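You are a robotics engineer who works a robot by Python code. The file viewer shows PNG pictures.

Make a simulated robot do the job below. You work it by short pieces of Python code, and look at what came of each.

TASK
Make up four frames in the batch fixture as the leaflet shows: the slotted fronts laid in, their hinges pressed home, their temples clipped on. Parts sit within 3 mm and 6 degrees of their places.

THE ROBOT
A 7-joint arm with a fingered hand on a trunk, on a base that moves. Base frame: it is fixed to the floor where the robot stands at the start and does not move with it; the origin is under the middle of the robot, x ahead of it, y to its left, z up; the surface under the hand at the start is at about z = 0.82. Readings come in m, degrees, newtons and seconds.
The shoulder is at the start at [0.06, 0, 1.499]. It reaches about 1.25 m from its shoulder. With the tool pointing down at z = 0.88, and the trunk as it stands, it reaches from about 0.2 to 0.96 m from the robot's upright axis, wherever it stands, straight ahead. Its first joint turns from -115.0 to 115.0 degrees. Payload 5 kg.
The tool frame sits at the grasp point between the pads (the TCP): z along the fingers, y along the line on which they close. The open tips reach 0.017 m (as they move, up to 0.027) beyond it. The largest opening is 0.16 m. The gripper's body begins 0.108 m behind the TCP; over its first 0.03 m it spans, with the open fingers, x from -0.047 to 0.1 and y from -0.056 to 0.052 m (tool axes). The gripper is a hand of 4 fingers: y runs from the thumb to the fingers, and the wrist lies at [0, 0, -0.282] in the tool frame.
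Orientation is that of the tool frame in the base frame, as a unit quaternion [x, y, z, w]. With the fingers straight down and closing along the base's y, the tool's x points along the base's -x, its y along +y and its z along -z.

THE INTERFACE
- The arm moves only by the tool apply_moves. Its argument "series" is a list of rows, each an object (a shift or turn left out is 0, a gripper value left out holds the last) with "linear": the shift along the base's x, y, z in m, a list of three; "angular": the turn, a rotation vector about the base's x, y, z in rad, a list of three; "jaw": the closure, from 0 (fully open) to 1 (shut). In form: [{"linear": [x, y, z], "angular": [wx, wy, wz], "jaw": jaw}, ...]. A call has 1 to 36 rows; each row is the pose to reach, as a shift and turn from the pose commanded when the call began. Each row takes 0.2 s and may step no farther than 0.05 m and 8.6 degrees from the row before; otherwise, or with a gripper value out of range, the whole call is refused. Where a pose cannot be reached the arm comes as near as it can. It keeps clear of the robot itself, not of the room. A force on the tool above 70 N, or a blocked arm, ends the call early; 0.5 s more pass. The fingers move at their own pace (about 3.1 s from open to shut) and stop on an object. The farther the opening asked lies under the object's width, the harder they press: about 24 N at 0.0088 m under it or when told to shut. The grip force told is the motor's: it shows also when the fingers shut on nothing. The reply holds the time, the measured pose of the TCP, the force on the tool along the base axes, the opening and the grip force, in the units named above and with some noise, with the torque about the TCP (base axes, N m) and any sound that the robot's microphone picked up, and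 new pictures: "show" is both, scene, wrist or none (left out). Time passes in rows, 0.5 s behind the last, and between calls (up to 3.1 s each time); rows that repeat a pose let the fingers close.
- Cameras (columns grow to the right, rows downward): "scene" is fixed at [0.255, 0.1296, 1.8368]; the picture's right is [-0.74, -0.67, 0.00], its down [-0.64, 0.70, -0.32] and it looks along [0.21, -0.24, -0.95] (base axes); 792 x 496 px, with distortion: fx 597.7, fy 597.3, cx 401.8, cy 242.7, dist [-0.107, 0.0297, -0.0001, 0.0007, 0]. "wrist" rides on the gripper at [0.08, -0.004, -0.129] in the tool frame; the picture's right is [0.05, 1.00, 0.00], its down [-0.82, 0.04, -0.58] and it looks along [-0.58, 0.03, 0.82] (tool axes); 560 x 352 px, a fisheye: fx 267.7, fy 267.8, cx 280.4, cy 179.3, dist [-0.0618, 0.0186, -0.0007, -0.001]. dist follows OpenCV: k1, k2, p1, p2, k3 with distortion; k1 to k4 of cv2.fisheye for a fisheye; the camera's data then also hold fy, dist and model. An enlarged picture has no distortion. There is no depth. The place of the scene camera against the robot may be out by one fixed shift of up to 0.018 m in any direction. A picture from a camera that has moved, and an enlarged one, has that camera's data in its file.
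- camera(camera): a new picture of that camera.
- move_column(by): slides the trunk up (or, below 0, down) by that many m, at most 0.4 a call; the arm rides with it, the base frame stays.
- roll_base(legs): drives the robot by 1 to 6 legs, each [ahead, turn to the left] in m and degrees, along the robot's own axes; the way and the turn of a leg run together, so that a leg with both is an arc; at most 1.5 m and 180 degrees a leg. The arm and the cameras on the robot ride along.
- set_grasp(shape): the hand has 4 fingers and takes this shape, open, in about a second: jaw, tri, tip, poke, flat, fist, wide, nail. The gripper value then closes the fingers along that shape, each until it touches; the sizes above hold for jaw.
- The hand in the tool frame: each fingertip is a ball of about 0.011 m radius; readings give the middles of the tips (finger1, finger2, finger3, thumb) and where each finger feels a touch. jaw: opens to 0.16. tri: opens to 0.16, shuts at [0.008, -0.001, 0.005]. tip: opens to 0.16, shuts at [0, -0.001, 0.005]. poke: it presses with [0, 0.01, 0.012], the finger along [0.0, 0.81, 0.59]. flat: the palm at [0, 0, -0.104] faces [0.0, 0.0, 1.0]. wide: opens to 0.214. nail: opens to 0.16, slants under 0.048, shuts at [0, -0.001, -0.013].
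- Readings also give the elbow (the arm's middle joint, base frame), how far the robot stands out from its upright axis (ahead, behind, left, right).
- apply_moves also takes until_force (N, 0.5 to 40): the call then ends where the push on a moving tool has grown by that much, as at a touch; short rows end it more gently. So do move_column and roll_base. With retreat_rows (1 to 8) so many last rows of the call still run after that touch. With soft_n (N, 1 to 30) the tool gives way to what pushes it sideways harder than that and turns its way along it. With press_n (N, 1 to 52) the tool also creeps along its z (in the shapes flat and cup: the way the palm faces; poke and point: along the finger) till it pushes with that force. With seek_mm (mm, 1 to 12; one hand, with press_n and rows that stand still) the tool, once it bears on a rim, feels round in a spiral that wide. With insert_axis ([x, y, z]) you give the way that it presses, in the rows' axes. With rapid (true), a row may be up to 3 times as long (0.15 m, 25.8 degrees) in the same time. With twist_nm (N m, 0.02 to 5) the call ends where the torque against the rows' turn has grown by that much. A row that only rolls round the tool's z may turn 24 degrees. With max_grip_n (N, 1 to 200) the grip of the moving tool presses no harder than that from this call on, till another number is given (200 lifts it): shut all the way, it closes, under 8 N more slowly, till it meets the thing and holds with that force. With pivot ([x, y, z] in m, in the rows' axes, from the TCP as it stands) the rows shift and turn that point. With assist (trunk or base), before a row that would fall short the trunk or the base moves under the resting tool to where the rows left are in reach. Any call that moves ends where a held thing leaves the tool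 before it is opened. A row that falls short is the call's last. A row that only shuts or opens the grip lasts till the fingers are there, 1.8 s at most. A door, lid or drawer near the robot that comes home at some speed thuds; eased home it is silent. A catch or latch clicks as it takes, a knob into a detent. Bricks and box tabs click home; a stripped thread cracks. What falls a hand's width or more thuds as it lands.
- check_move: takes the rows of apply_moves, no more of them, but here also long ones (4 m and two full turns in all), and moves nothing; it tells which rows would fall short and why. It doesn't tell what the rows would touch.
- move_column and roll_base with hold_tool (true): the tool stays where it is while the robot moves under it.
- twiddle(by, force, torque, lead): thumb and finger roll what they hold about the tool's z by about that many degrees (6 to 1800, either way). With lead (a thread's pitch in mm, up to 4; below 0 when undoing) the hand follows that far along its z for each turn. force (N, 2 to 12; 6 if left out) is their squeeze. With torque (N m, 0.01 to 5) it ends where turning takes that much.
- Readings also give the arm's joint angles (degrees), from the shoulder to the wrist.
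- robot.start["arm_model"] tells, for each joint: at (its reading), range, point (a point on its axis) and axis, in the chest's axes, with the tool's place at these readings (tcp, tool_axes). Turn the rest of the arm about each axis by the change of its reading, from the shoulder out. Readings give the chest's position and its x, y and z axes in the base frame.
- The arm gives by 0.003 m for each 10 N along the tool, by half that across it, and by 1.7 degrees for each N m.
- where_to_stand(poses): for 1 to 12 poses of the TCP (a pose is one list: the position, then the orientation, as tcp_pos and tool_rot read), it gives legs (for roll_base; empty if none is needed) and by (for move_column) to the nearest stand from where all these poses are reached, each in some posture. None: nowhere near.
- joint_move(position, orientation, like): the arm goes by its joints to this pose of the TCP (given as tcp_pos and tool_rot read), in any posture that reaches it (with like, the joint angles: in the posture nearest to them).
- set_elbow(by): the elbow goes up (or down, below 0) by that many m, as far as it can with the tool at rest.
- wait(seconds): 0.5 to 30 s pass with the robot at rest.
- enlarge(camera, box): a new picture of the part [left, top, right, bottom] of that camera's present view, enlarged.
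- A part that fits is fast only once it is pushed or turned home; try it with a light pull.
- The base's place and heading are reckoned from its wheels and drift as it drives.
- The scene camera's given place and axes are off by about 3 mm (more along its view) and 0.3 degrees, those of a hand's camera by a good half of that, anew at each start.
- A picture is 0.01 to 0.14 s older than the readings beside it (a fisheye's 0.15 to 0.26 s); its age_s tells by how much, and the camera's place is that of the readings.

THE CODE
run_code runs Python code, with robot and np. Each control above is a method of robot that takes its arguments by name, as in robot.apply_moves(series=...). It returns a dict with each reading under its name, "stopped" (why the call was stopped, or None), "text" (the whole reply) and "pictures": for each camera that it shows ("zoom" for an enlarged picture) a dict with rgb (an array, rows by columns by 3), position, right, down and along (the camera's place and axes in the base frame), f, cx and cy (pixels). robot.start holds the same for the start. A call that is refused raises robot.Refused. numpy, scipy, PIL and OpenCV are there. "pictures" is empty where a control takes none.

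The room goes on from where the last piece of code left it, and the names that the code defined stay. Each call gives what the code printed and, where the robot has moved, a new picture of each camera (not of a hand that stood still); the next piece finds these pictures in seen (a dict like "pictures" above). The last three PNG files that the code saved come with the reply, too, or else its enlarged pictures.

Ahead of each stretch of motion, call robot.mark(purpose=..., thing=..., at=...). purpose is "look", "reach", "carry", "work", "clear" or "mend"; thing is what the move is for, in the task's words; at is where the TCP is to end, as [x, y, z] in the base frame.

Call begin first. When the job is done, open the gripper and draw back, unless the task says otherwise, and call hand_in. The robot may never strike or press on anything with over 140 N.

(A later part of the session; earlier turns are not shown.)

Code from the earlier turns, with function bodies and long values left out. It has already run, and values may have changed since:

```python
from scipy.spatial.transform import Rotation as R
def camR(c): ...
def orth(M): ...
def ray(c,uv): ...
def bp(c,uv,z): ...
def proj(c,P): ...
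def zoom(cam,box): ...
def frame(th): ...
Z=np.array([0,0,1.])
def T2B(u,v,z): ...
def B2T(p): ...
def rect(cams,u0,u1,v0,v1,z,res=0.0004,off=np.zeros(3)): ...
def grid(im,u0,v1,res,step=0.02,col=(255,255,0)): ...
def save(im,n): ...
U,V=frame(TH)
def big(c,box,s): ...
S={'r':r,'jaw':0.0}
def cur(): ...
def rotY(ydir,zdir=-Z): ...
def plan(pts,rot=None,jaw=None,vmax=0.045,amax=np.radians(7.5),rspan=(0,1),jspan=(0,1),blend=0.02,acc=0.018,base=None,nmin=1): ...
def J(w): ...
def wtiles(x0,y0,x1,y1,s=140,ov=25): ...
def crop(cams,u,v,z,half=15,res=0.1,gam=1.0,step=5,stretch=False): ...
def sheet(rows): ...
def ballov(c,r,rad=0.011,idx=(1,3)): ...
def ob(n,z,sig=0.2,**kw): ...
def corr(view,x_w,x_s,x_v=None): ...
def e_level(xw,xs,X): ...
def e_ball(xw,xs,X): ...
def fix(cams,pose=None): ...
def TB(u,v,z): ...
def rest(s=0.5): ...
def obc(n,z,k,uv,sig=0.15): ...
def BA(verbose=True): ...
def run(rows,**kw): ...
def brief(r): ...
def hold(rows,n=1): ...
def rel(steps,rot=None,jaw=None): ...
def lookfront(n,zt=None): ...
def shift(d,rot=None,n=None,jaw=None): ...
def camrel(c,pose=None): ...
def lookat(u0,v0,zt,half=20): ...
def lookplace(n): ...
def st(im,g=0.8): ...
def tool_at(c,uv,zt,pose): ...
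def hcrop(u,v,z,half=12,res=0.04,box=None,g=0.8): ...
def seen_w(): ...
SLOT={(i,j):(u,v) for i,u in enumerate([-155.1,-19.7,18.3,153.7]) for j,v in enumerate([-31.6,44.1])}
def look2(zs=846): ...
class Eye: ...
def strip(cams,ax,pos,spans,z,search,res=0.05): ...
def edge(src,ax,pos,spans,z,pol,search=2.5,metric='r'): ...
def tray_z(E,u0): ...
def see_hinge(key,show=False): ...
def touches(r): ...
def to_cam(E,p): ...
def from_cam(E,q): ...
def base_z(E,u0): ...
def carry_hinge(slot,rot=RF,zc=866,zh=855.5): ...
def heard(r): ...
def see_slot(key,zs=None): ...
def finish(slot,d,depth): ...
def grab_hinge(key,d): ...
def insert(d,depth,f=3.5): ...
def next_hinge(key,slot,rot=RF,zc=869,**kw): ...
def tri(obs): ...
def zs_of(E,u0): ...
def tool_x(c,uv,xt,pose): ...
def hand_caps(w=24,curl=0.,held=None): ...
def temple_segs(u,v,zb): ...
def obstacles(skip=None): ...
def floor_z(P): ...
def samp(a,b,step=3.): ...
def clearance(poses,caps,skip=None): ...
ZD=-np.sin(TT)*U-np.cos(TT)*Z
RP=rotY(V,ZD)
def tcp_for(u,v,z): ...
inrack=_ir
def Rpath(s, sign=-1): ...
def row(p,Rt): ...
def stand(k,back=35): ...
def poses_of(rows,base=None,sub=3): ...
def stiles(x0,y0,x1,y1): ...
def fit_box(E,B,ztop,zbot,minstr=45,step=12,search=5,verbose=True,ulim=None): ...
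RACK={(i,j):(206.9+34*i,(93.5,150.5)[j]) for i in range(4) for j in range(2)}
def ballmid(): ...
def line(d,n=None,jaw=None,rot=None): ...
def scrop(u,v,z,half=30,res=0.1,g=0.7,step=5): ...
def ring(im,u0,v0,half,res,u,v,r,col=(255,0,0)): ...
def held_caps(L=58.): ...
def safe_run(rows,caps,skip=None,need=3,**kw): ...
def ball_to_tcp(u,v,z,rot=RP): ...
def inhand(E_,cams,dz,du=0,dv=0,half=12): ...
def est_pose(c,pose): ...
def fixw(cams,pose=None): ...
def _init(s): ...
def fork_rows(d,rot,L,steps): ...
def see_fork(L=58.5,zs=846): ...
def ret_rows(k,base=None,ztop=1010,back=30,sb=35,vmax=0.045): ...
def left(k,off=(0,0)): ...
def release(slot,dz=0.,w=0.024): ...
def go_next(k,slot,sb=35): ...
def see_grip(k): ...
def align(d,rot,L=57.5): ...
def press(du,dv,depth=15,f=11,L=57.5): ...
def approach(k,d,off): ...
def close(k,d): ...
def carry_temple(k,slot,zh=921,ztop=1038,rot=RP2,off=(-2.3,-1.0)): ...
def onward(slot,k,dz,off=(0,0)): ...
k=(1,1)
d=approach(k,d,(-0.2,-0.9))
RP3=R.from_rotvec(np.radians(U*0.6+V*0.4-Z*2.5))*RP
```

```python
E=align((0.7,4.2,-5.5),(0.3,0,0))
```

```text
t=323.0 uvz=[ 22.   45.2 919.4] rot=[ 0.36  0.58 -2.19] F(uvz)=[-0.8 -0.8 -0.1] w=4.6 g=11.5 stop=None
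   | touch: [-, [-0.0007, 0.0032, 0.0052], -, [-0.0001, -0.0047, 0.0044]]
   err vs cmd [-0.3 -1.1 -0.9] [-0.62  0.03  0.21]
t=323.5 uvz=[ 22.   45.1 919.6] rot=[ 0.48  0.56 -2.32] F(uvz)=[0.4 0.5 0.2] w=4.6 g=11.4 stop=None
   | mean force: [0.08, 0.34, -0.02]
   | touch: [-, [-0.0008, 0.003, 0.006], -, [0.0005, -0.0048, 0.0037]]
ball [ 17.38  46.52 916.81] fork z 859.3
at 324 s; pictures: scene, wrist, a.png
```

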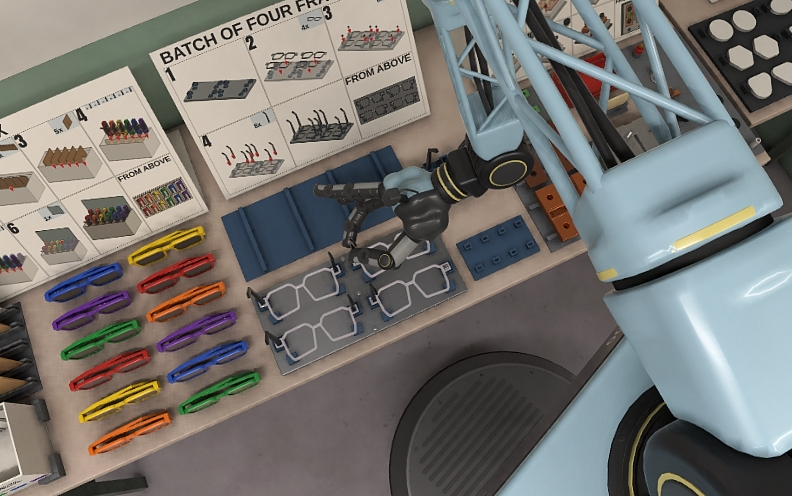

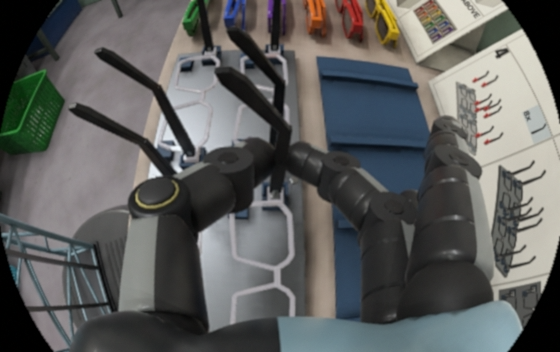

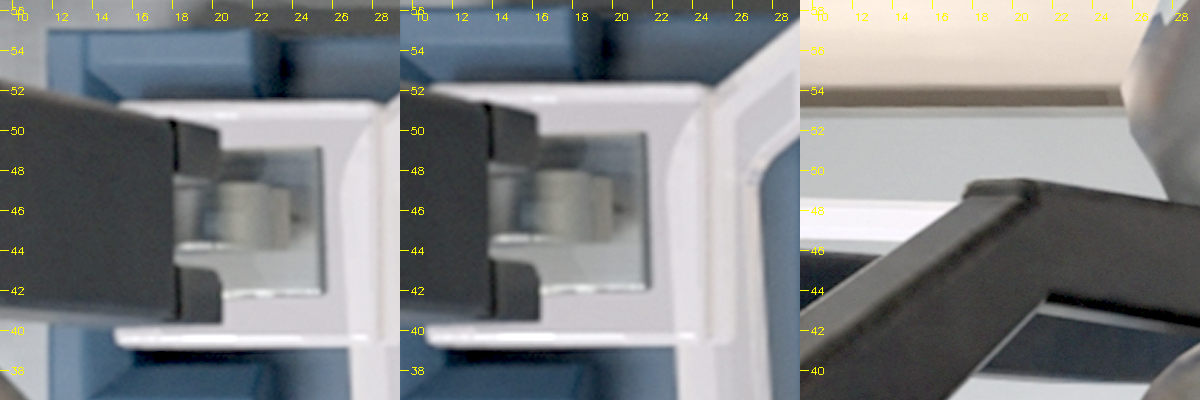

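```python
r=press(-0.9,0.6,depth=16);E=see_fork(L=57.5)
```

```text
t=325.6 uvz=[ 21.1  46.5 906.2] rot=[ 0.93  0.5  -2.2 ] F(uvz)=[-0.2  0.8  8.5] w=4.8 g=10.6 stop=None
   | touch: [-, [0.0007, 0.0031, 0.0061], -, [-0.001, -0.0054, 0.0037]]
   | heard: snap
   err vs cmd [-0.4 -0.3  1.9] [-0.05 -0.05  0.2 ]
['heard: snap']
ball [ 16.54  46.78 903.86] fork z 846.4
at 326 s; pictures: scene, wrist, a.png
```

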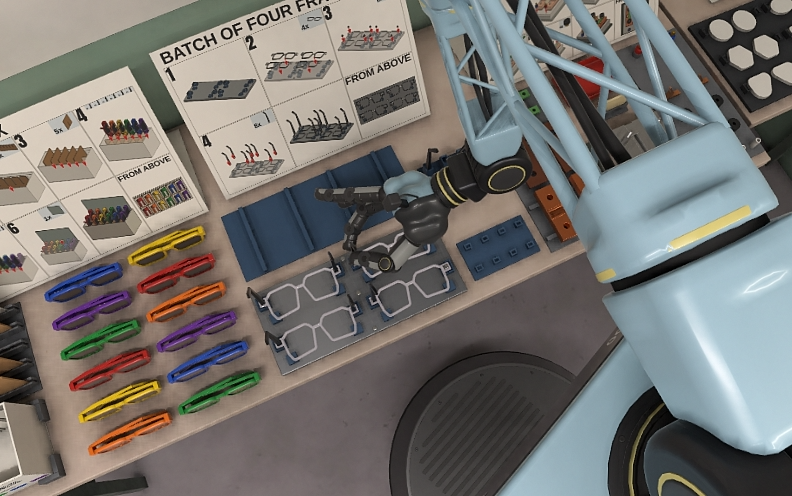

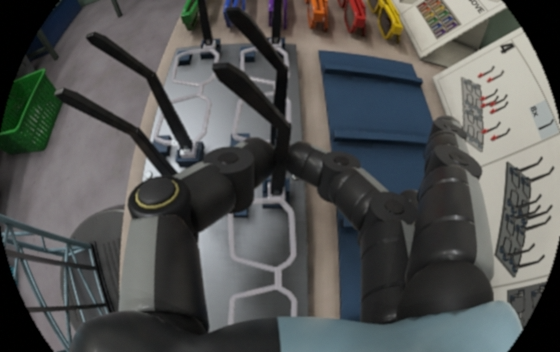

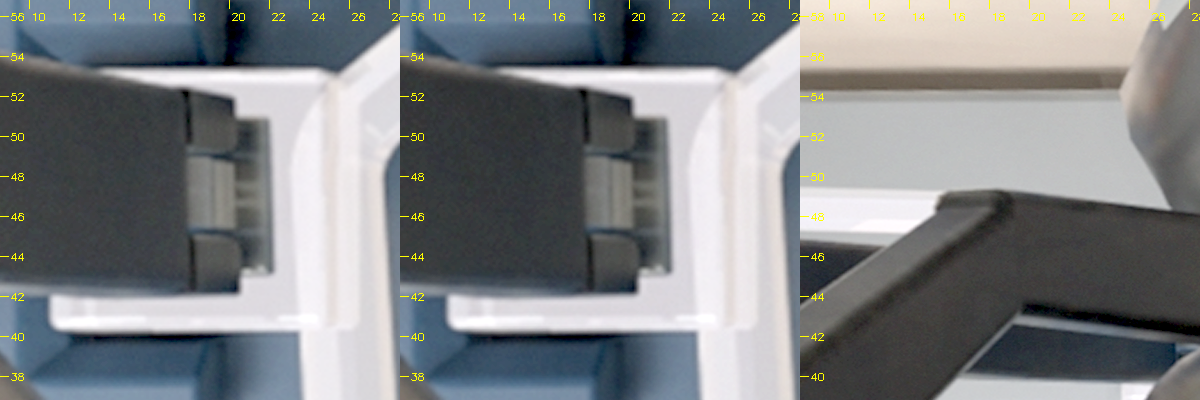

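```python
k=(0,0);d=onward((2,1),k,2.4)
```

```text
t=327.6 uvz=[ 21.   46.5 905. ] rot=[ 0.93  0.32 -2.27] F(uvz)=[-0.4  0.4  0.1] w=25.5 g=0.1 stop=None
   err vs cmd [-0.5 -0.4 -1.7] [-0.06 -0.24  0.13]
[]
own (np.float64(3.9), 0, ('slot', (2, 1)), [0.0, -25.0, 4.0])
14 ((np.float64(11.3), 2, ('rack', (0, 0)), [0.0, 0.0, -175.0]), (np.float64(43.6), 0, [-30.0, 124.0, -14.0])) every row is in reach
t=330.8 uvz=[238.6  95.  904.7] rot=[-0.06  0.26 -0.25] F(uvz)=[ 0.8 -0.1 -0.7] w=25.5 g=0.0 stop=None
   err vs cmd [-1.1  0.1 -1.6] [-0.11  0.03 -0.12]
t=331.3 uvz=[238.4  94.9 904.8] rot=[-0.    0.35 -0.28] F(uvz)=[ 0.8 -0.  -0.2] w=25.5 g=0.1 stop=None
   | mean force: [-0.05, 0.57, -0.33]
fit [-0.09  1.97  1.73  1.49] inliers v0,v1,u0,u1 [9, 3, 3, 7] of 22 rms 0.07
left [-27.49  -0.92 -18.16]
at 331 s; pictures: scene, wrist, a.png
```

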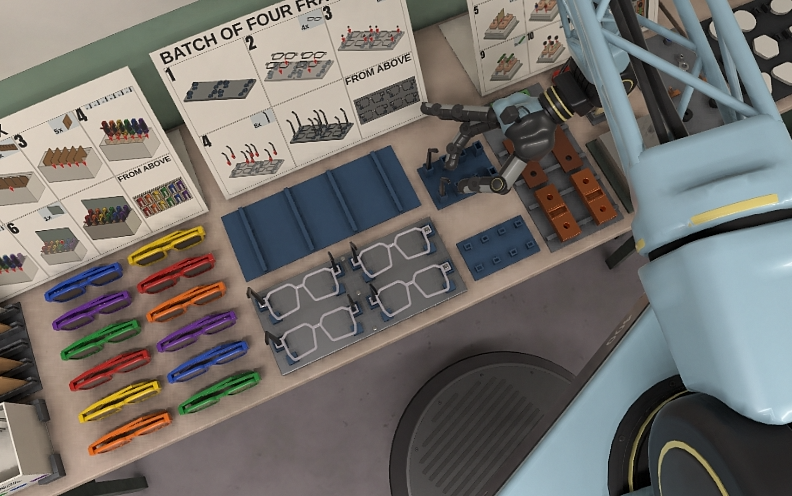

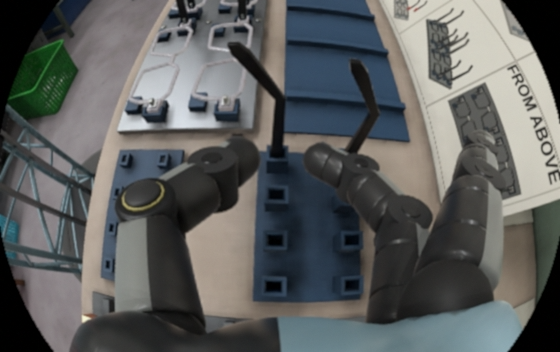

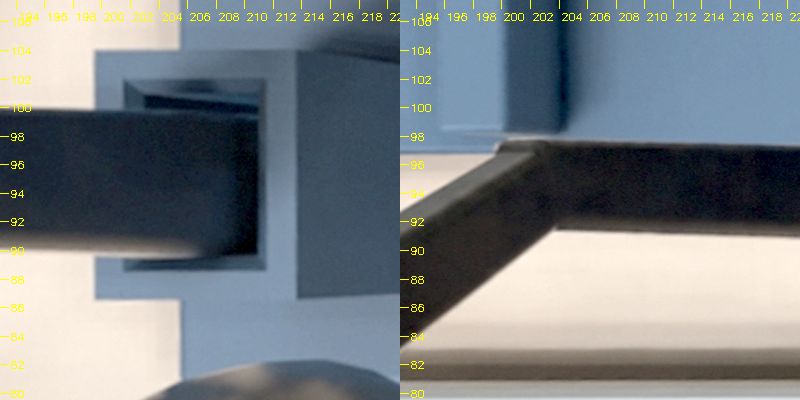

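```python
off=(-2.7,-0.8);dd=d+np.array([off[0],off[1],0])
rows=line(dd,rot=(0,-3.0,0));print(clearance(poses_of(rows),hand_caps(24,0.),k))
robot.mark(purpose='reach',thing='temple',at=(cur()[0]+np.array(rows[-1]['linear'])).tolist())
run(rows);rest(0.5);d=left(k,off);see_grip(k)
```

```text
((np.float64(6.5), 14, ('rack', (0, 1)), [0.0, 39.0, -18.0]), (np.float64(33.5), 14, [-30.0, 124.0, -14.0]))
t=332.8 uvz=[208.7  92.5 886.6] rot=[-0.36 -2.68 -0.35] F(uvz)=[0.  0.  0.6] w=25.5 g=0.0 stop=None
   err vs cmd [-0.9 -0.6 -1.5] [-0.41  0.08 -0.23]
t=333.3 uvz=[208.9  92.5 886.7] rot=[-0.28 -2.74 -0.39] F(uvz)=[ 0.2 -0.2  0.6] w=25.5 g=0.0 stop=None
   | mean force: [-0.28, -0.12, -0.17]
fit [-0.57  1.09  0.63  1.47] inliers v0,v1,u0,u1 [10, 2, 2, 0] of 14 rms 0.02
left [-0.89  0.82 -0.9 ]
ball [204.52  92.97 883.53]
at 333 s; pictures: scene, wrist, a.png
```

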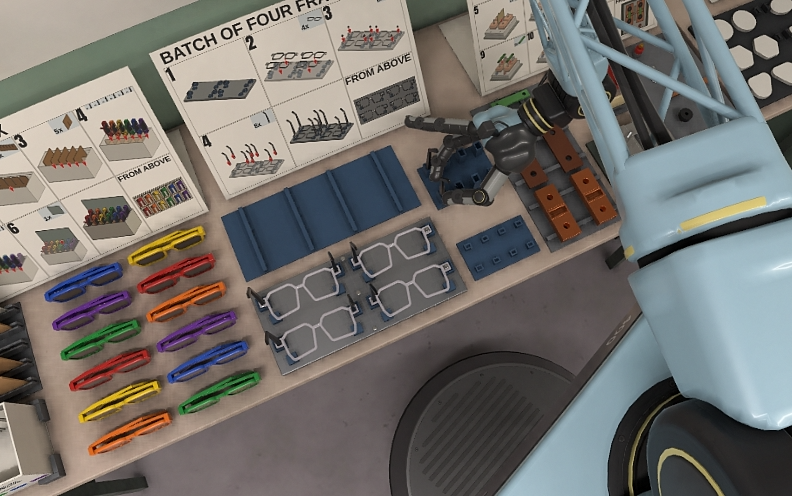

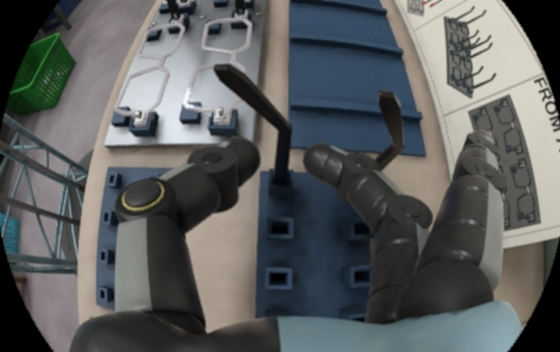

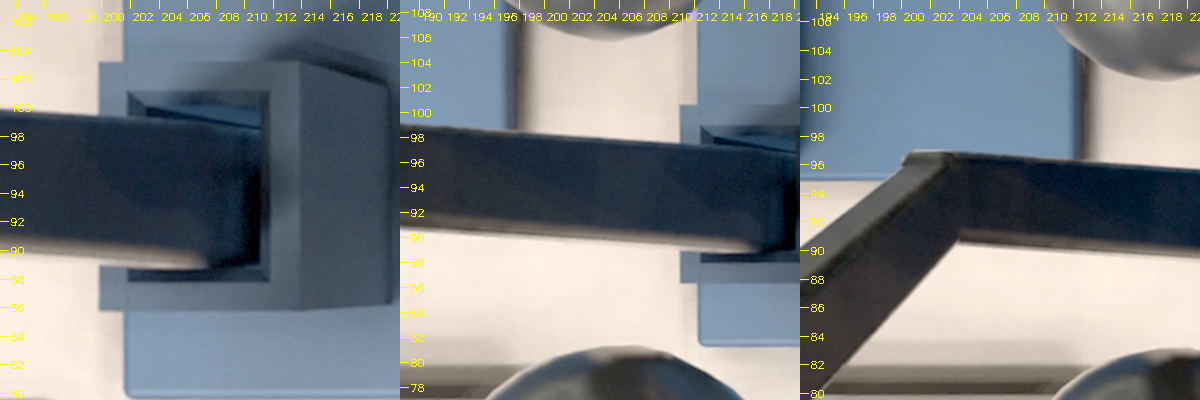

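```python
r=run([{'jaw':1.0}]*3,max_grip_n=7.5);S['E']=Eye();see_grip(k)
# dry run of the carry
u,v=SLOT[(3,0)];b=ballmid();RP3=R.from_rotvec(np.radians(U*0.6+V*0.4-Z*2.4))*RP
for zt_ in (1038,1000,975):
    pts=[ball_to_tcp(b[0],b[1],b[2]+37),ball_to_tcp(b[0]+18,b[1]-10,b[2]+62),ball_to_tcp(b[0]+18,b[1]-10,zt_+6),ball_to_tcp(u+6,v,zt_+6,RP3),ball_to_tcp(u,v,921,RP3)]
    rows=plan(pts,RP3,blend=[0.008,0.014,0.022,0.05],acc=0.006,rspan=(0.35,0.8))
    inr=set(inrack);inrack.discard(k);print(zt_,len(rows),clearance(poses_of(rows),hand_caps(6,1.,held_caps()),k),clearance(poses_of(rows),hand_caps(6,1.),k)[0]);inrack.update(inr)
```

```text
t=335.4 uvz=[209.5  93.1 886.6] rot=[-0.28 -2.74 -0.39] F(uvz)=[-1.   0.7 -0.8] w=4.6 g=7.4 stop=None
   | mean force: [0.28, -0.31, 0.03]
   | touch: [-, [-0.001, 0.0025, 0.0068], -, [-0.0001, -0.0051, 0.0036]]
   err vs cmd [-0.  -0.1 -1.5] [-0.33  0.03 -0.27]
ball [204.82  93.27 883.47]
1038 16 ((np.float64(6.0), 47, ('hinge', (3, 0)), [-44.0, 0.0, 36.0]), (np.float64(2.5), 0, [-44.0, 0.0, 36.0])) (np.float64(6.2), 8, ('rack', (0, 1)), [0.0, 32.0, -19.0])
1000 14 ((np.float64(6.0), 41, ('hinge', (3, 0)), [-44.0, 0.0, 36.0]), (np.float64(2.5), 0, [-44.0, 0.0, 36.0])) (np.float64(6.1), 8, ('rack', (0, 1)), [0.0, 32.0, -19.0])
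975 13 ((np.float64(-9.2), 20, ('rack', (0, 1)), [-30.0, 92.0, 5.0]), (np.float64(2.5), 0, [-44.0, 0.0, 36.0])) (np.float64(-9.2), 20, ('rack', (0, 1)), [-30.0, 92.0, 5.0])
at 335 s; pictures: scene, wrist, a.png
```

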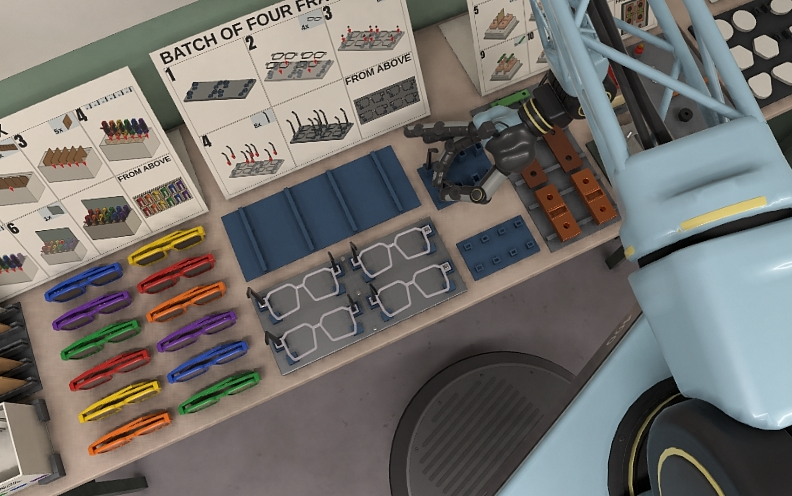

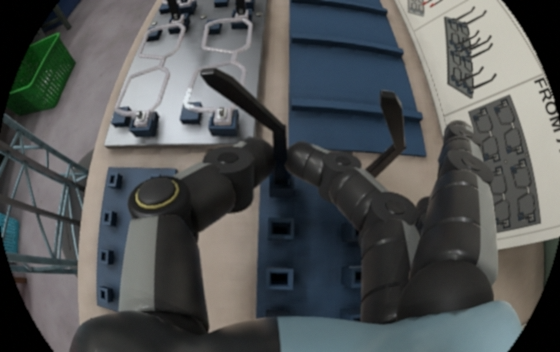

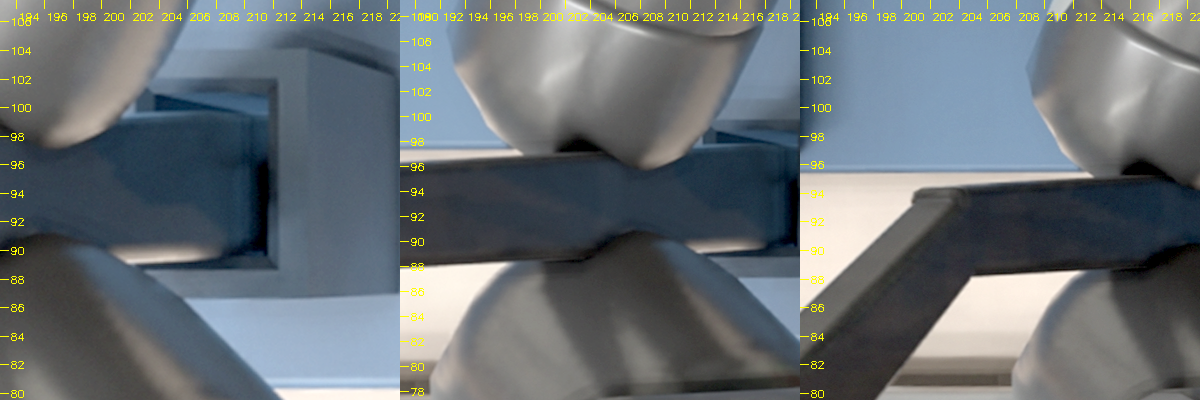

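```python
RP3=R.from_rotvec(np.radians(U*-0.3+V*0.4-Z*2.4))*RP
carry_temple(k,(3,0),ztop=1005,rot=RP3,off=(-1.0,0.3));E=see_fork(L=57.5)
```

```text
14 ((np.float64(6.0), 8, ('rack', (0, 1)), [0.0, 32.0, -19.0]), (np.float64(2.6), 0, [-44.0, 0.0, 36.0])) every row is in reach
t=338.6 uvz=[156.4 -30.2 924.6] rot=[-0.23  0.6  -1.89] F(uvz)=[ 0.6  0.1 -0.1] w=4.2 g=11.5 stop=None
   | touch: [-, [0.0006, 0.0025, 0.0063], -, [-0.0003, -0.0043, 0.0049]]
   err vs cmd [-0.8  1.5 -0.7] [-0.26  0.24  0.26]
t=339.2 uvz=[156.4 -30.3 925. ] rot=[-0.31  0.48 -1.91] F(uvz)=[ 0.7 -0.6  0.6] w=4.2 g=11.1 stop=None
   | mean force: [0.22, -0.04, -0.05]
   | touch: [-, [0.0001, 0.0033, 0.0062], -, [0.0002, -0.0047, 0.0045]]
ball [150.99 -30.05 922.92] fork z 865.4
at 339 s; pictures: scene, wrist, a.png
```

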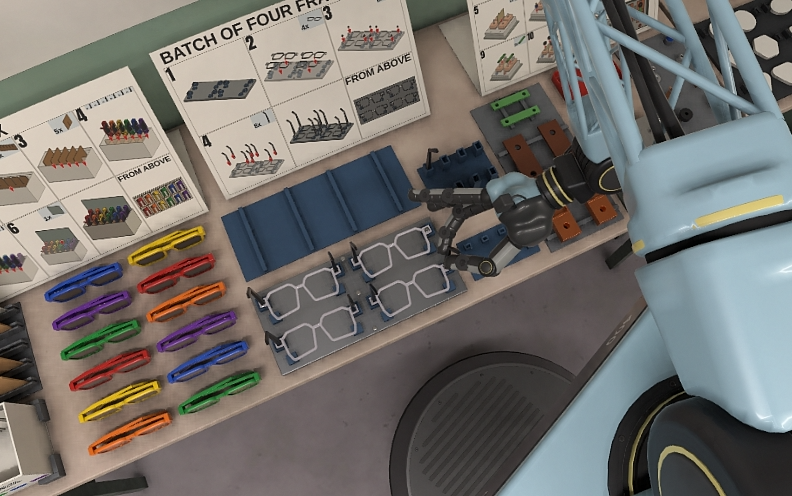

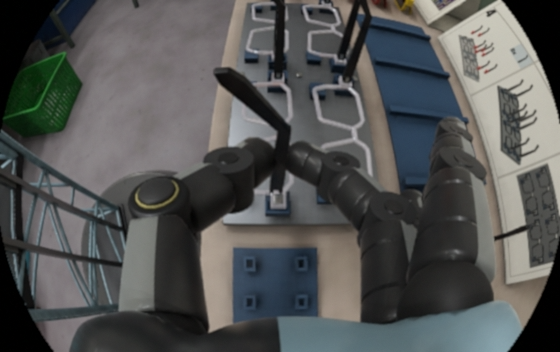

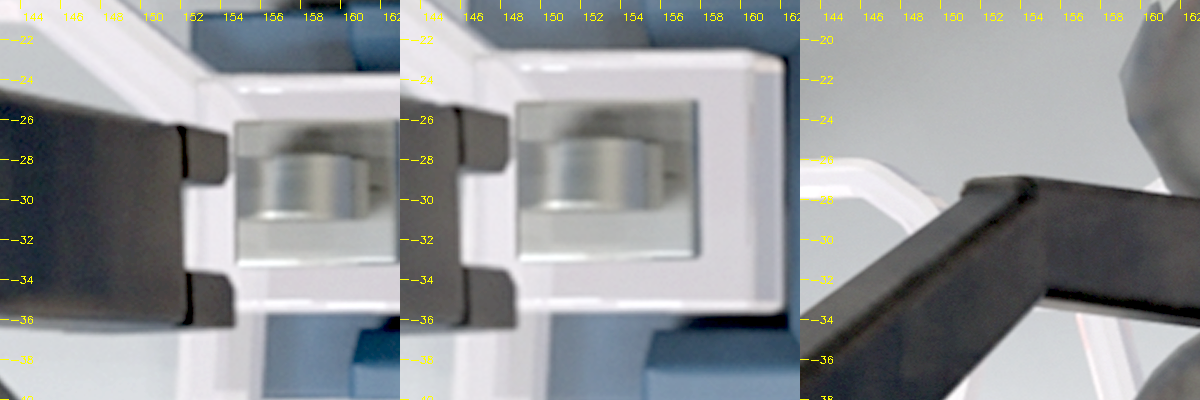

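```python
E=align((1.05,2.5,-7.0),(0.5,0.3,-1.2))
```

```text
t=340.2 uvz=[158.7 -30.5 915.7] rot=[ 0.29  0.86 -3.3 ] F(uvz)=[-0.2  0.1  0.9] w=4.2 g=10.9 stop=None
   | touch: [-, [0.0004, 0.0033, 0.0054], -, [-0.0009, -0.0051, 0.0038]]
   err vs cmd [ 0.1 -0.6 -2.6] [-0.24  0.19  0.04]
t=340.7 uvz=[158.8 -30.4 915.8] rot=[ 0.28  0.75 -3.19] F(uvz)=[-0.1 -0.2 -0.6] w=4.2 g=11.4 stop=None
   | mean force: [0.07, 0.0, -0.01]
   | touch: [-, [-0.0002, 0.003, 0.0065], -, [0.0, -0.0048, 0.0043]]
ball [154.07 -30.55 913.93] fork z 856.4
at 341 s; pictures: scene, wrist, a.png
```

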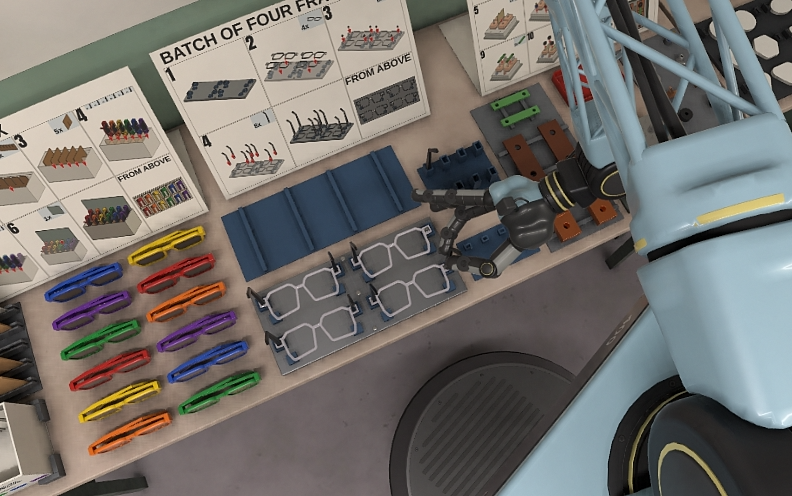

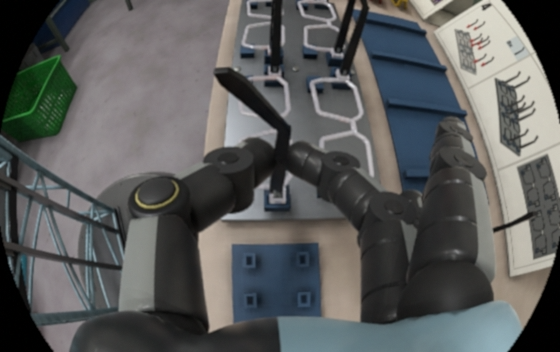

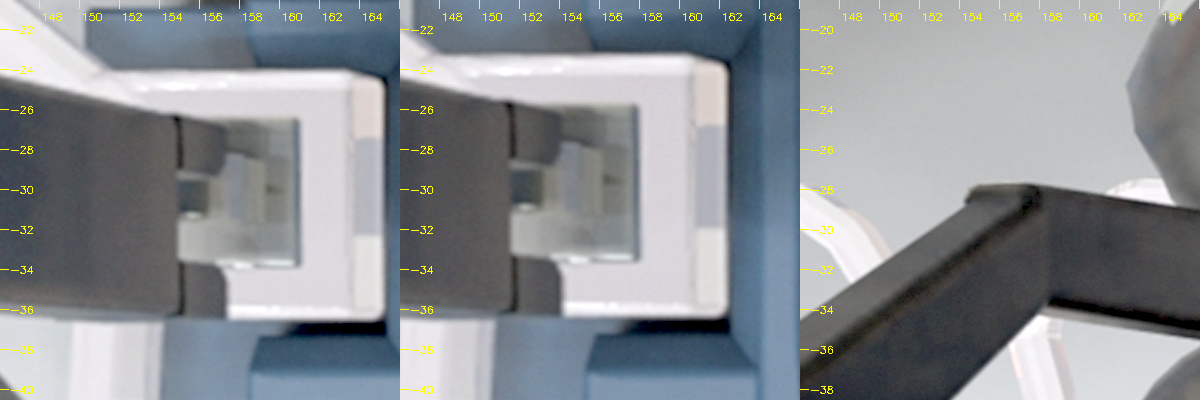

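```python
robot.mark(purpose='carry',thing='temple',at=(cur()[0]+(U*-1.7+V*1.75)/1000).tolist())
run(rel([(-1.1,1.1,0),(-1.7,1.75,0)]));rest(0.5);E=see_fork(L=57.5)
```

```text
t=341.4 uvz=[155.6 -29.7 917.8] rot=[ 0.23  0.96 -3.2 ] F(uvz)=[-0.7 -1.   0.1] w=4.2 g=11.2 stop=None
   | touch: [-, [-0.0001, 0.0021, 0.006], -, [0.0009, -0.0049, 0.0038]]
   err vs cmd [-1.3 -1.6 -0.5] [-0.29  0.29  0.14]
t=341.9 uvz=[155.7 -29.7 917.8] rot=[ 0.29  0.86 -3.3 ] F(uvz)=[-0.3 -0.4 -0.2] w=4.2 g=11.2 stop=None
   | mean force: [0.18, -0.29, -0.18]
   | touch: [-, [-0.0009, 0.0024, 0.0062], -, [0.0004, -0.004, 0.0044]]
ball [151.39 -29.07 915.24] fork z 857.7
at 342 s; pictures: scene, wrist, a.png
```

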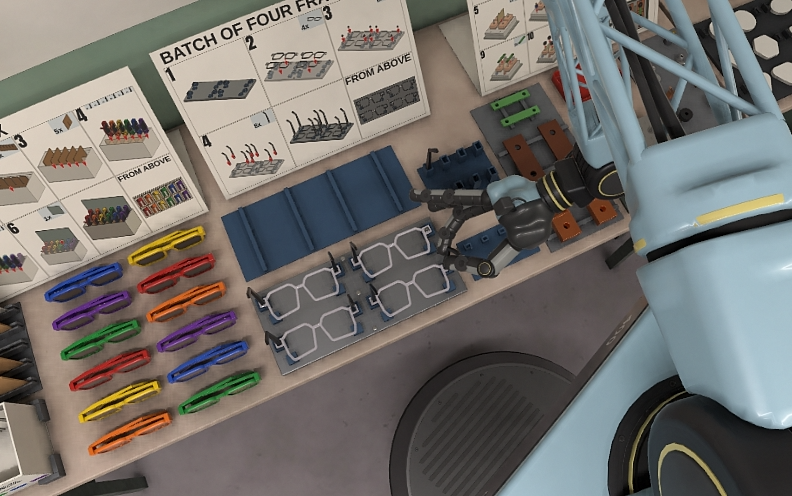

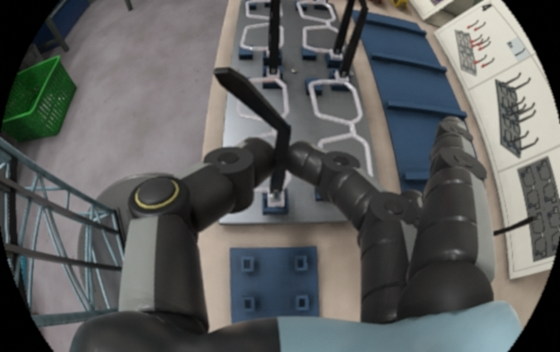

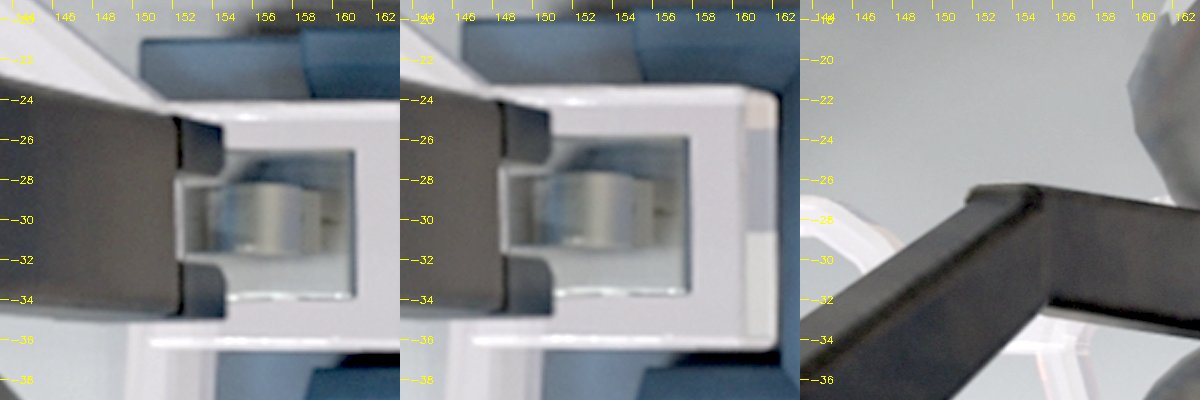

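```python
r=press(0.6,0.15,depth=15);E=see_fork(L=57.5)
```

```text
t=344.3 uvz=[158.1 -27.6 908.4] rot=[ 0.27  0.82 -3.  ] F(uvz)=[ 0.7 -0.2  3.6] w=4.1 g=11.0 stop=stopped in row 8: the force on the tool changed by as much as was asked; the commanded pose now lies on the row's line, as far along as the tool got
   | touch: [-, [-0.0002, 0.0029, 0.005], -, [0.0, -0.0049, 0.0044]]
   | heard: snap
   | stopped in row 8: the force on the tool changed by as much as was asked; the commanded pose now lies on the row's line, as far along as the tool got
['heard: snap']
ball [153.84 -27.06 905.81] fork z 848.3
at 344 s; pictures: scene, wrist, a.png
```

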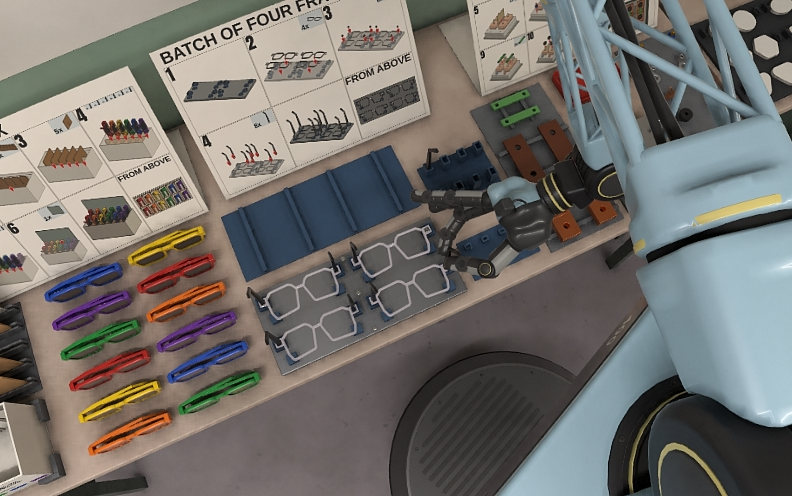

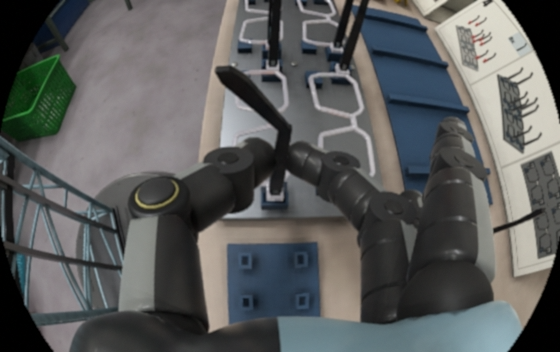

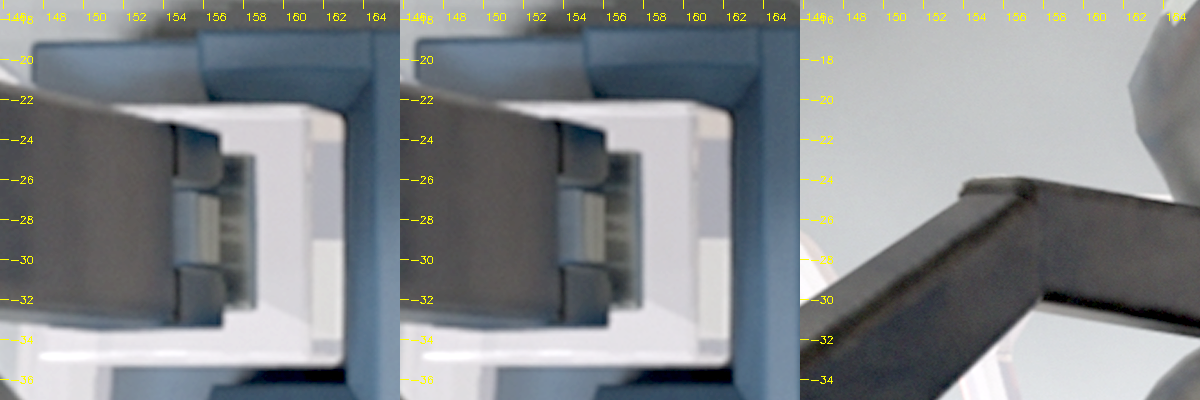

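```python
k=(0,1);slot=(3,0);r=release(slot,1.0);print(heard(r))
p0,R0=cur();best=None
for zt_ in (935,950,970,990,1012):
    q=B2T(p0-ZD*0.04)*1000;s=B2T(stand(k))*1000
    rows=plan([p0-ZD*0.04,TB(q[0]+50,q[1]+10,zt_),TB(s[0]+18,s[1],max(zt_-20,s[2]+12)),stand(k)],RP,blend=[0.02,0.04,0.03],acc=0.007,rspan=(0.15,0.7))
    c1=clearance(poses_of(rows),hand_caps(24,0.),('s',slot));c2=clearance(poses_of(rows)[6:],hand_caps(24,0.));print(zt_,len(rows),c1,c2[0])
    if best is None and c1[0][0]>12 and c1[1][0]>15 and c2[0][0]>4: best=rows
assert best is not None
robot.mark(purpose='reach',thing='temple',at=stand(k).tolist())
safe_run(best,hand_caps(24,0.),skip=('s',slot),need=10);rest(0.5);d=left(k)
E=S['E'];save(np.hstack([E.crop(RACK[k][0],RACK[k][1],851.5,half=14,res=0.07,g=0.6),E.crop(RACK[k][0],RACK[k][1],917.5,half=14,res=0.07,g=0.6)]),'a')
```

```text
t=346.3 uvz=[158.  -27.6 907.4] rot=[ 0.29  0.86 -3.3 ] F(uvz)=[0.5 1.1 0. ] w=23.7 g=0.0 stop=None
   err vs cmd [-0.1 -0.  -2. ] [ 0.02  0.04 -0.3 ]
[]
935 12 ((np.float64(6.6), 12, ('rack', (0, 1)), [30.0, 132.0, -5.0]), (np.float64(37.1), 35, [-30.0, 132.0, -5.0])) (np.float64(6.6), 6, ('rack', (0, 1)), [30.0, 132.0, -5.0])
950 12 ((np.float64(11.4), 12, ('rack', (0, 1)), [30.0, 132.0, -5.0]), (np.float64(37.1), 35, [-30.0, 132.0, -5.0])) (np.float64(11.1), 0, ('slot', (3, 0)), [0.0, -25.0, 4.0])
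970 13 ((np.float64(14.5), 10, ('rack', (0, 1)), [30.0, 124.0, -14.0]), (np.float64(37.1), 38, [-30.0, 132.0, -5.0])) (np.float64(10.2), 0, ('slot', (3, 0)), [0.0, -25.0, 4.0])
990 13 ((np.float64(15.9), 9, ('rack', (0, 1)), [30.0, 124.0, -14.0]), (np.float64(37.1), 38, [-30.0, 132.0, -5.0])) (np.float64(11.5), 0, ('slot', (3, 0)), [0.0, -25.0, 4.0])
1012 14 ((np.float64(16.9), 8, ('rack', (0, 1)), [30.0, 124.0, -14.0]), (np.float64(37.1), 41, [-30.0, 132.0, -5.0])) (np.float64(11.1), 0, ('slot', (3, 0)), [0.0, -25.0, 4.0])
13 ((np.float64(14.5), 10, ('rack', (0, 1)), [30.0, 124.0, -14.0]), (np.float64(37.1), 38, [-30.0, 132.0, -5.0])) every row is in reach
t=349.3 uvz=[239.9 150.2 904.5] rot=[ 0.04 -0.24 -0.06] F(uvz)=[-0.4 -0.3  0.1] w=23.7 g=0.0 stop=None
   err vs cmd [ 0.5 -1.4 -2.2] [ 0.07 -0.19 -0.36]
t=349.8 uvz=[239.9 150.3 905. ] rot=[ 0.2  -0.28  0.04] F(uvz)=[0.4 0.1 0.2] w=23.7 g=0.0 stop=None
   | mean force: [0.19, 0.19, 0.15]
fit [0.49 1.16 4.5  3.83] inliers v0,v1,u0,u1 [1, 10, 0, 6] of 19 rms 0.05
left [-27.71   0.33 -15.51]
at 350 s; pictures: scene, wrist, a.png
```

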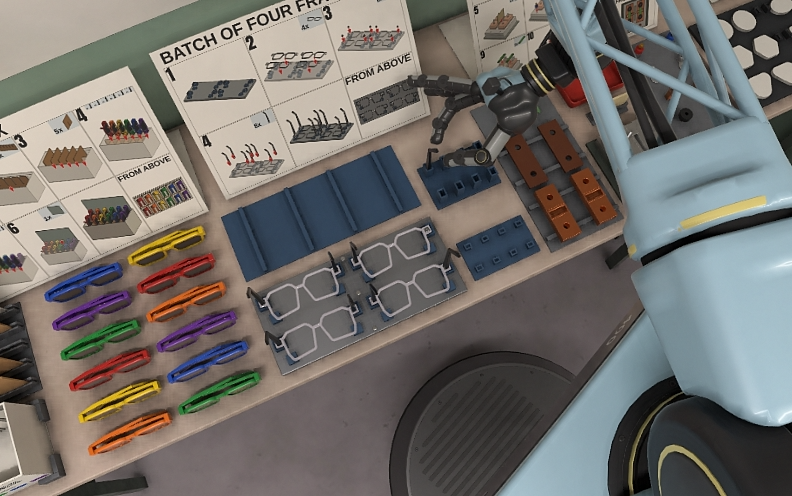

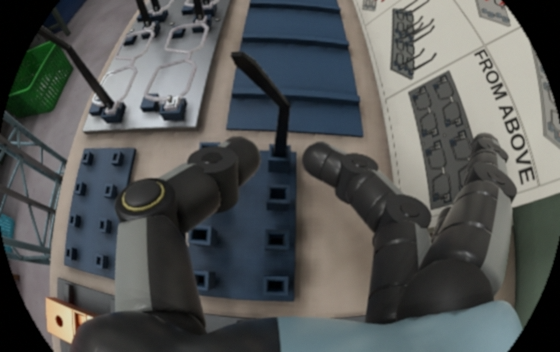

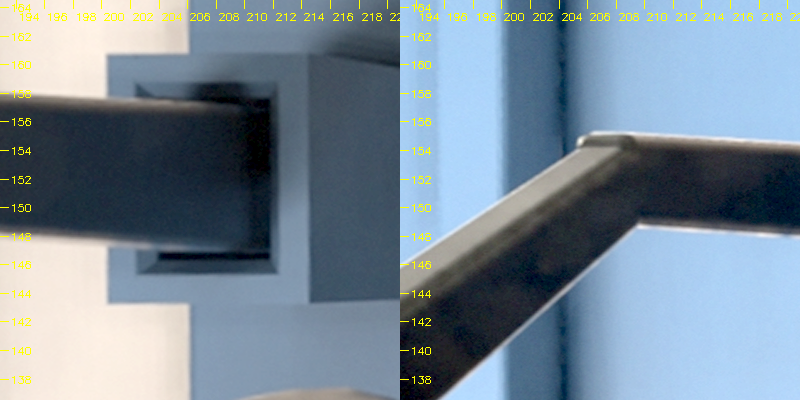

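```python
dd=np.array([-27.8,-0.3,-18.4]);rows=line(dd)
robot.mark(purpose='reach',thing='temple',at=(cur()[0]+np.array(rows[-1]['linear'])).tolist())
cl=clearance(poses_of(rows),hand_caps(24,0.),k);print(cl);assert cl[1][0]>8
run(rows);rest(0.5);d=left(k,(0,-0.7));see_grip(k)
```

```text
((np.float64(28.1), 14, ('socket', (0, 0)), [0.0, -25.0, 4.0]), (np.float64(20.6), 14, [-30.0, 132.0, -5.0]))
t=351.1 uvz=[210.5 151.4 885.5] rot=[ 0.35 -0.32 -0.22] F(uvz)=[ 0.1 -0.9  0.5] w=23.7 g=0.1 stop=None
   | touch: [-, -, [-0.0368, 0.1356, -0.0118], -]
   err vs cmd [-1.   0.2 -2.8] [ 0.38 -0.28 -0.52]
t=351.6 uvz=[210.7 151.4 885.6] rot=[ 0.35 -0.32 -0.22] F(uvz)=[-0.1 -0.5  1.4] w=23.7 g=0.1 stop=None
   | mean force: [-0.7, 0.28, 1.2]
   | touch: [-, -, [-0.0374, 0.1354, -0.0123], -]
fit [ 1.63  1.72 -0.16  2.2 ] inliers v0,v1,u0,u1 [0, 9, 1, 0] of 11 rms 0.03
left [ 1.78 -0.1  -0.66]
ball [206.75 151.62 882.5 ]
at 352 s; pictures: scene, wrist, a.png
```

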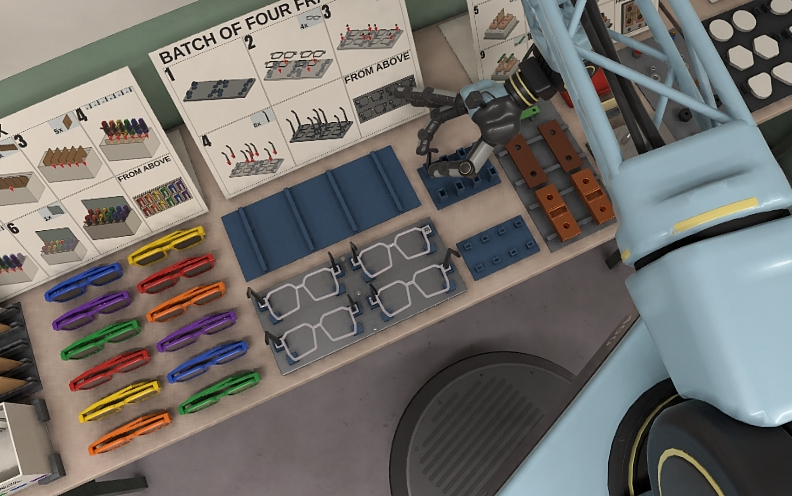

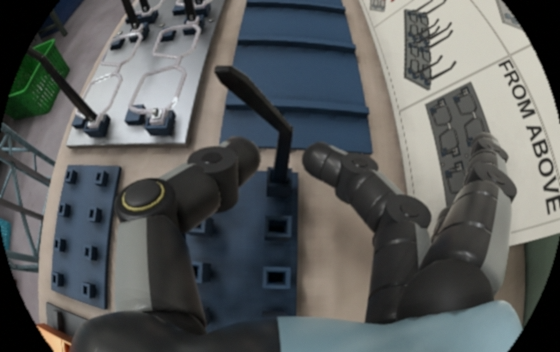

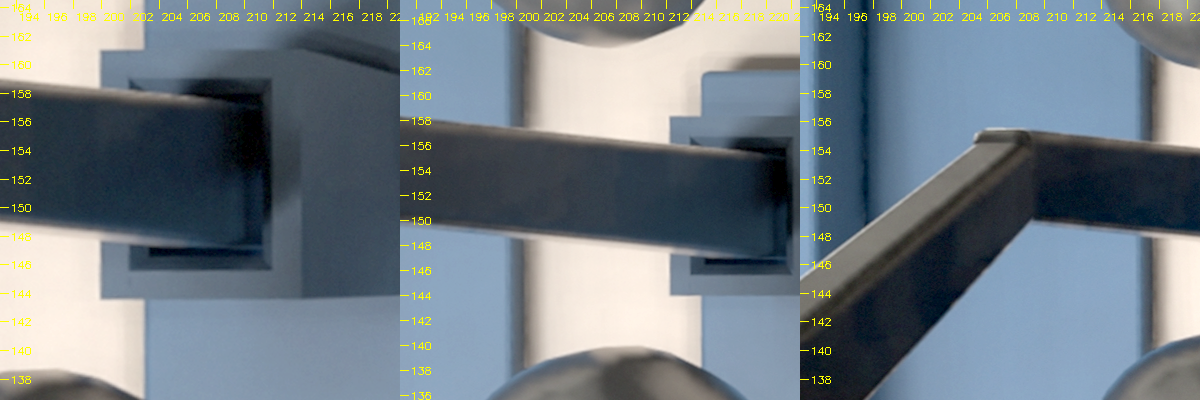

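```python
r=run([{'jaw':1.0}]*3,max_grip_n=7.5);S['E']=Eye();see_grip(k)
u,v=SLOT[(3,1)];b=ballmid();RP3=R.from_rotvec(np.radians(U*0.6+V*0.4-Z*2.6))*RP
inrack.discard(k);CAND={}
for zt_ in (1000,975,955):
    pts=[ball_to_tcp(b[0],b[1],zt_),ball_to_tcp(u+8,v,zt_,RP3),ball_to_tcp(u-1.0,v+0.6,921,RP3)]
    rows=plan(pts,RP3,blend=[0.02,0.025],acc=0.006,rspan=(0.35,0.8));CAND[zt_]=rows
    print(zt_,len(rows),clearance(poses_of(rows),hand_caps(6,1.,held_caps()),k),clearance(poses_of(rows),hand_caps(6,1.),k))
    print([ (np.array(x['linear'])@np.array([U,V,Z]).T*1000).round(0).tolist() for x in rows])
```

```text
t=353.6 uvz=[210.6 151.5 885.5] rot=[ 0.07 -0.19  0.  ] F(uvz)=[0.  0.4 0.9] w=4.9 g=4.0 stop=None
   | mean force: [-0.43, 0.36, 0.7]
   | touch: [-, [-0.0012, 0.0016, 0.006], -, [-0.0004, -0.006, 0.0046]]
   err vs cmd [-1.   0.3 -2.8] [ 0.1  -0.15 -0.3 ]
ball [206.68 151.08 882.94]
1000 14 ((np.float64(6.1), 41, ('hinge', (3, 1)), [-44.0, 0.0, 36.0]), (np.float64(1.5), 0, [-44.0, 0.0, 36.0])) ((np.float64(25.0), 41, ('slot', (3, 0)), [0.0, -46.0, -40.0]), (np.float64(19.9), 0, [-30.0, 132.0, -5.0]))
[[0.0, 0.0, 5.0], [0.0, 0.0, 16.0], [0.0, 0.0, 32.0], [0.0, 0.0, 53.0], [0.0, 0.0, 80.0], [-1.0, -3.0, 111.0], [-15.0, -36.0, 117.0], [-29.0, -70.0, 117.0], [-41.0, -99.0, 114.0], [-47.0, -108.0, 91.0], [-50.0, -108.0, 70.0], [-52.0, -107.0, 54.0], [-53.0, -107.0, 44.0], [-53.0, -107.0, 38.0]]
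975 12 ((np.float64(6.1), 35, ('hinge', (3, 1)), [-44.0, 0.0, 36.0]), (np.float64(1.7), 0, [-44.0, 0.0, 36.0])) ((np.float64(25.0), 35, ('slot', (3, 0)), [0.0, -46.0, -40.0]), (np.float64(20.1), 0, [-30.0, 132.0, -5.0]))
[[0.0, 0.0, 6.0], [0.0, 0.0, 18.0], [0.0, 0.0, 35.0], [0.0, 0.0, 59.0], [-2.0, -5.0, 87.0], [-15.0, -36.0, 92.0], [-28.0, -69.0, 92.0], [-40.0, -96.0, 90.0], [-47.0, -107.0, 73.0], [-50.0, -108.0, 56.0], [-52.0, -107.0, 44.0], [-53.0, -107.0, 38.0]]
955 11 ((np.float64(6.1), 32, ('hinge', (3, 1)), [-44.0, 0.0, 36.0]), (np.float64(1.6), 0, [-44.0, 0.0, 36.0])) ((np.float64(25.0), 32, ('slot', (3, 0)), [0.0, -46.0, -40.0]), (np.float64(20.1), 0, [-30.0, 132.0, -5.0]))
[[0.0, 0.0, 6.0], [0.0, 0.0, 17.0], [0.0, 0.0, 35.0], [-0.0, -0.0, 58.0], [-8.0, -20.0, 72.0], [-22.0, -52.0, 72.0], [-33.0, -79.0, 72.0], [-42.0, -99.0, 68.0], [-49.0, -107.0, 55.0], [-52.0, -107.0, 44.0], [-53.0, -107.0, 38.0]]
at 354 s; pictures: scene, wrist, a.png
```

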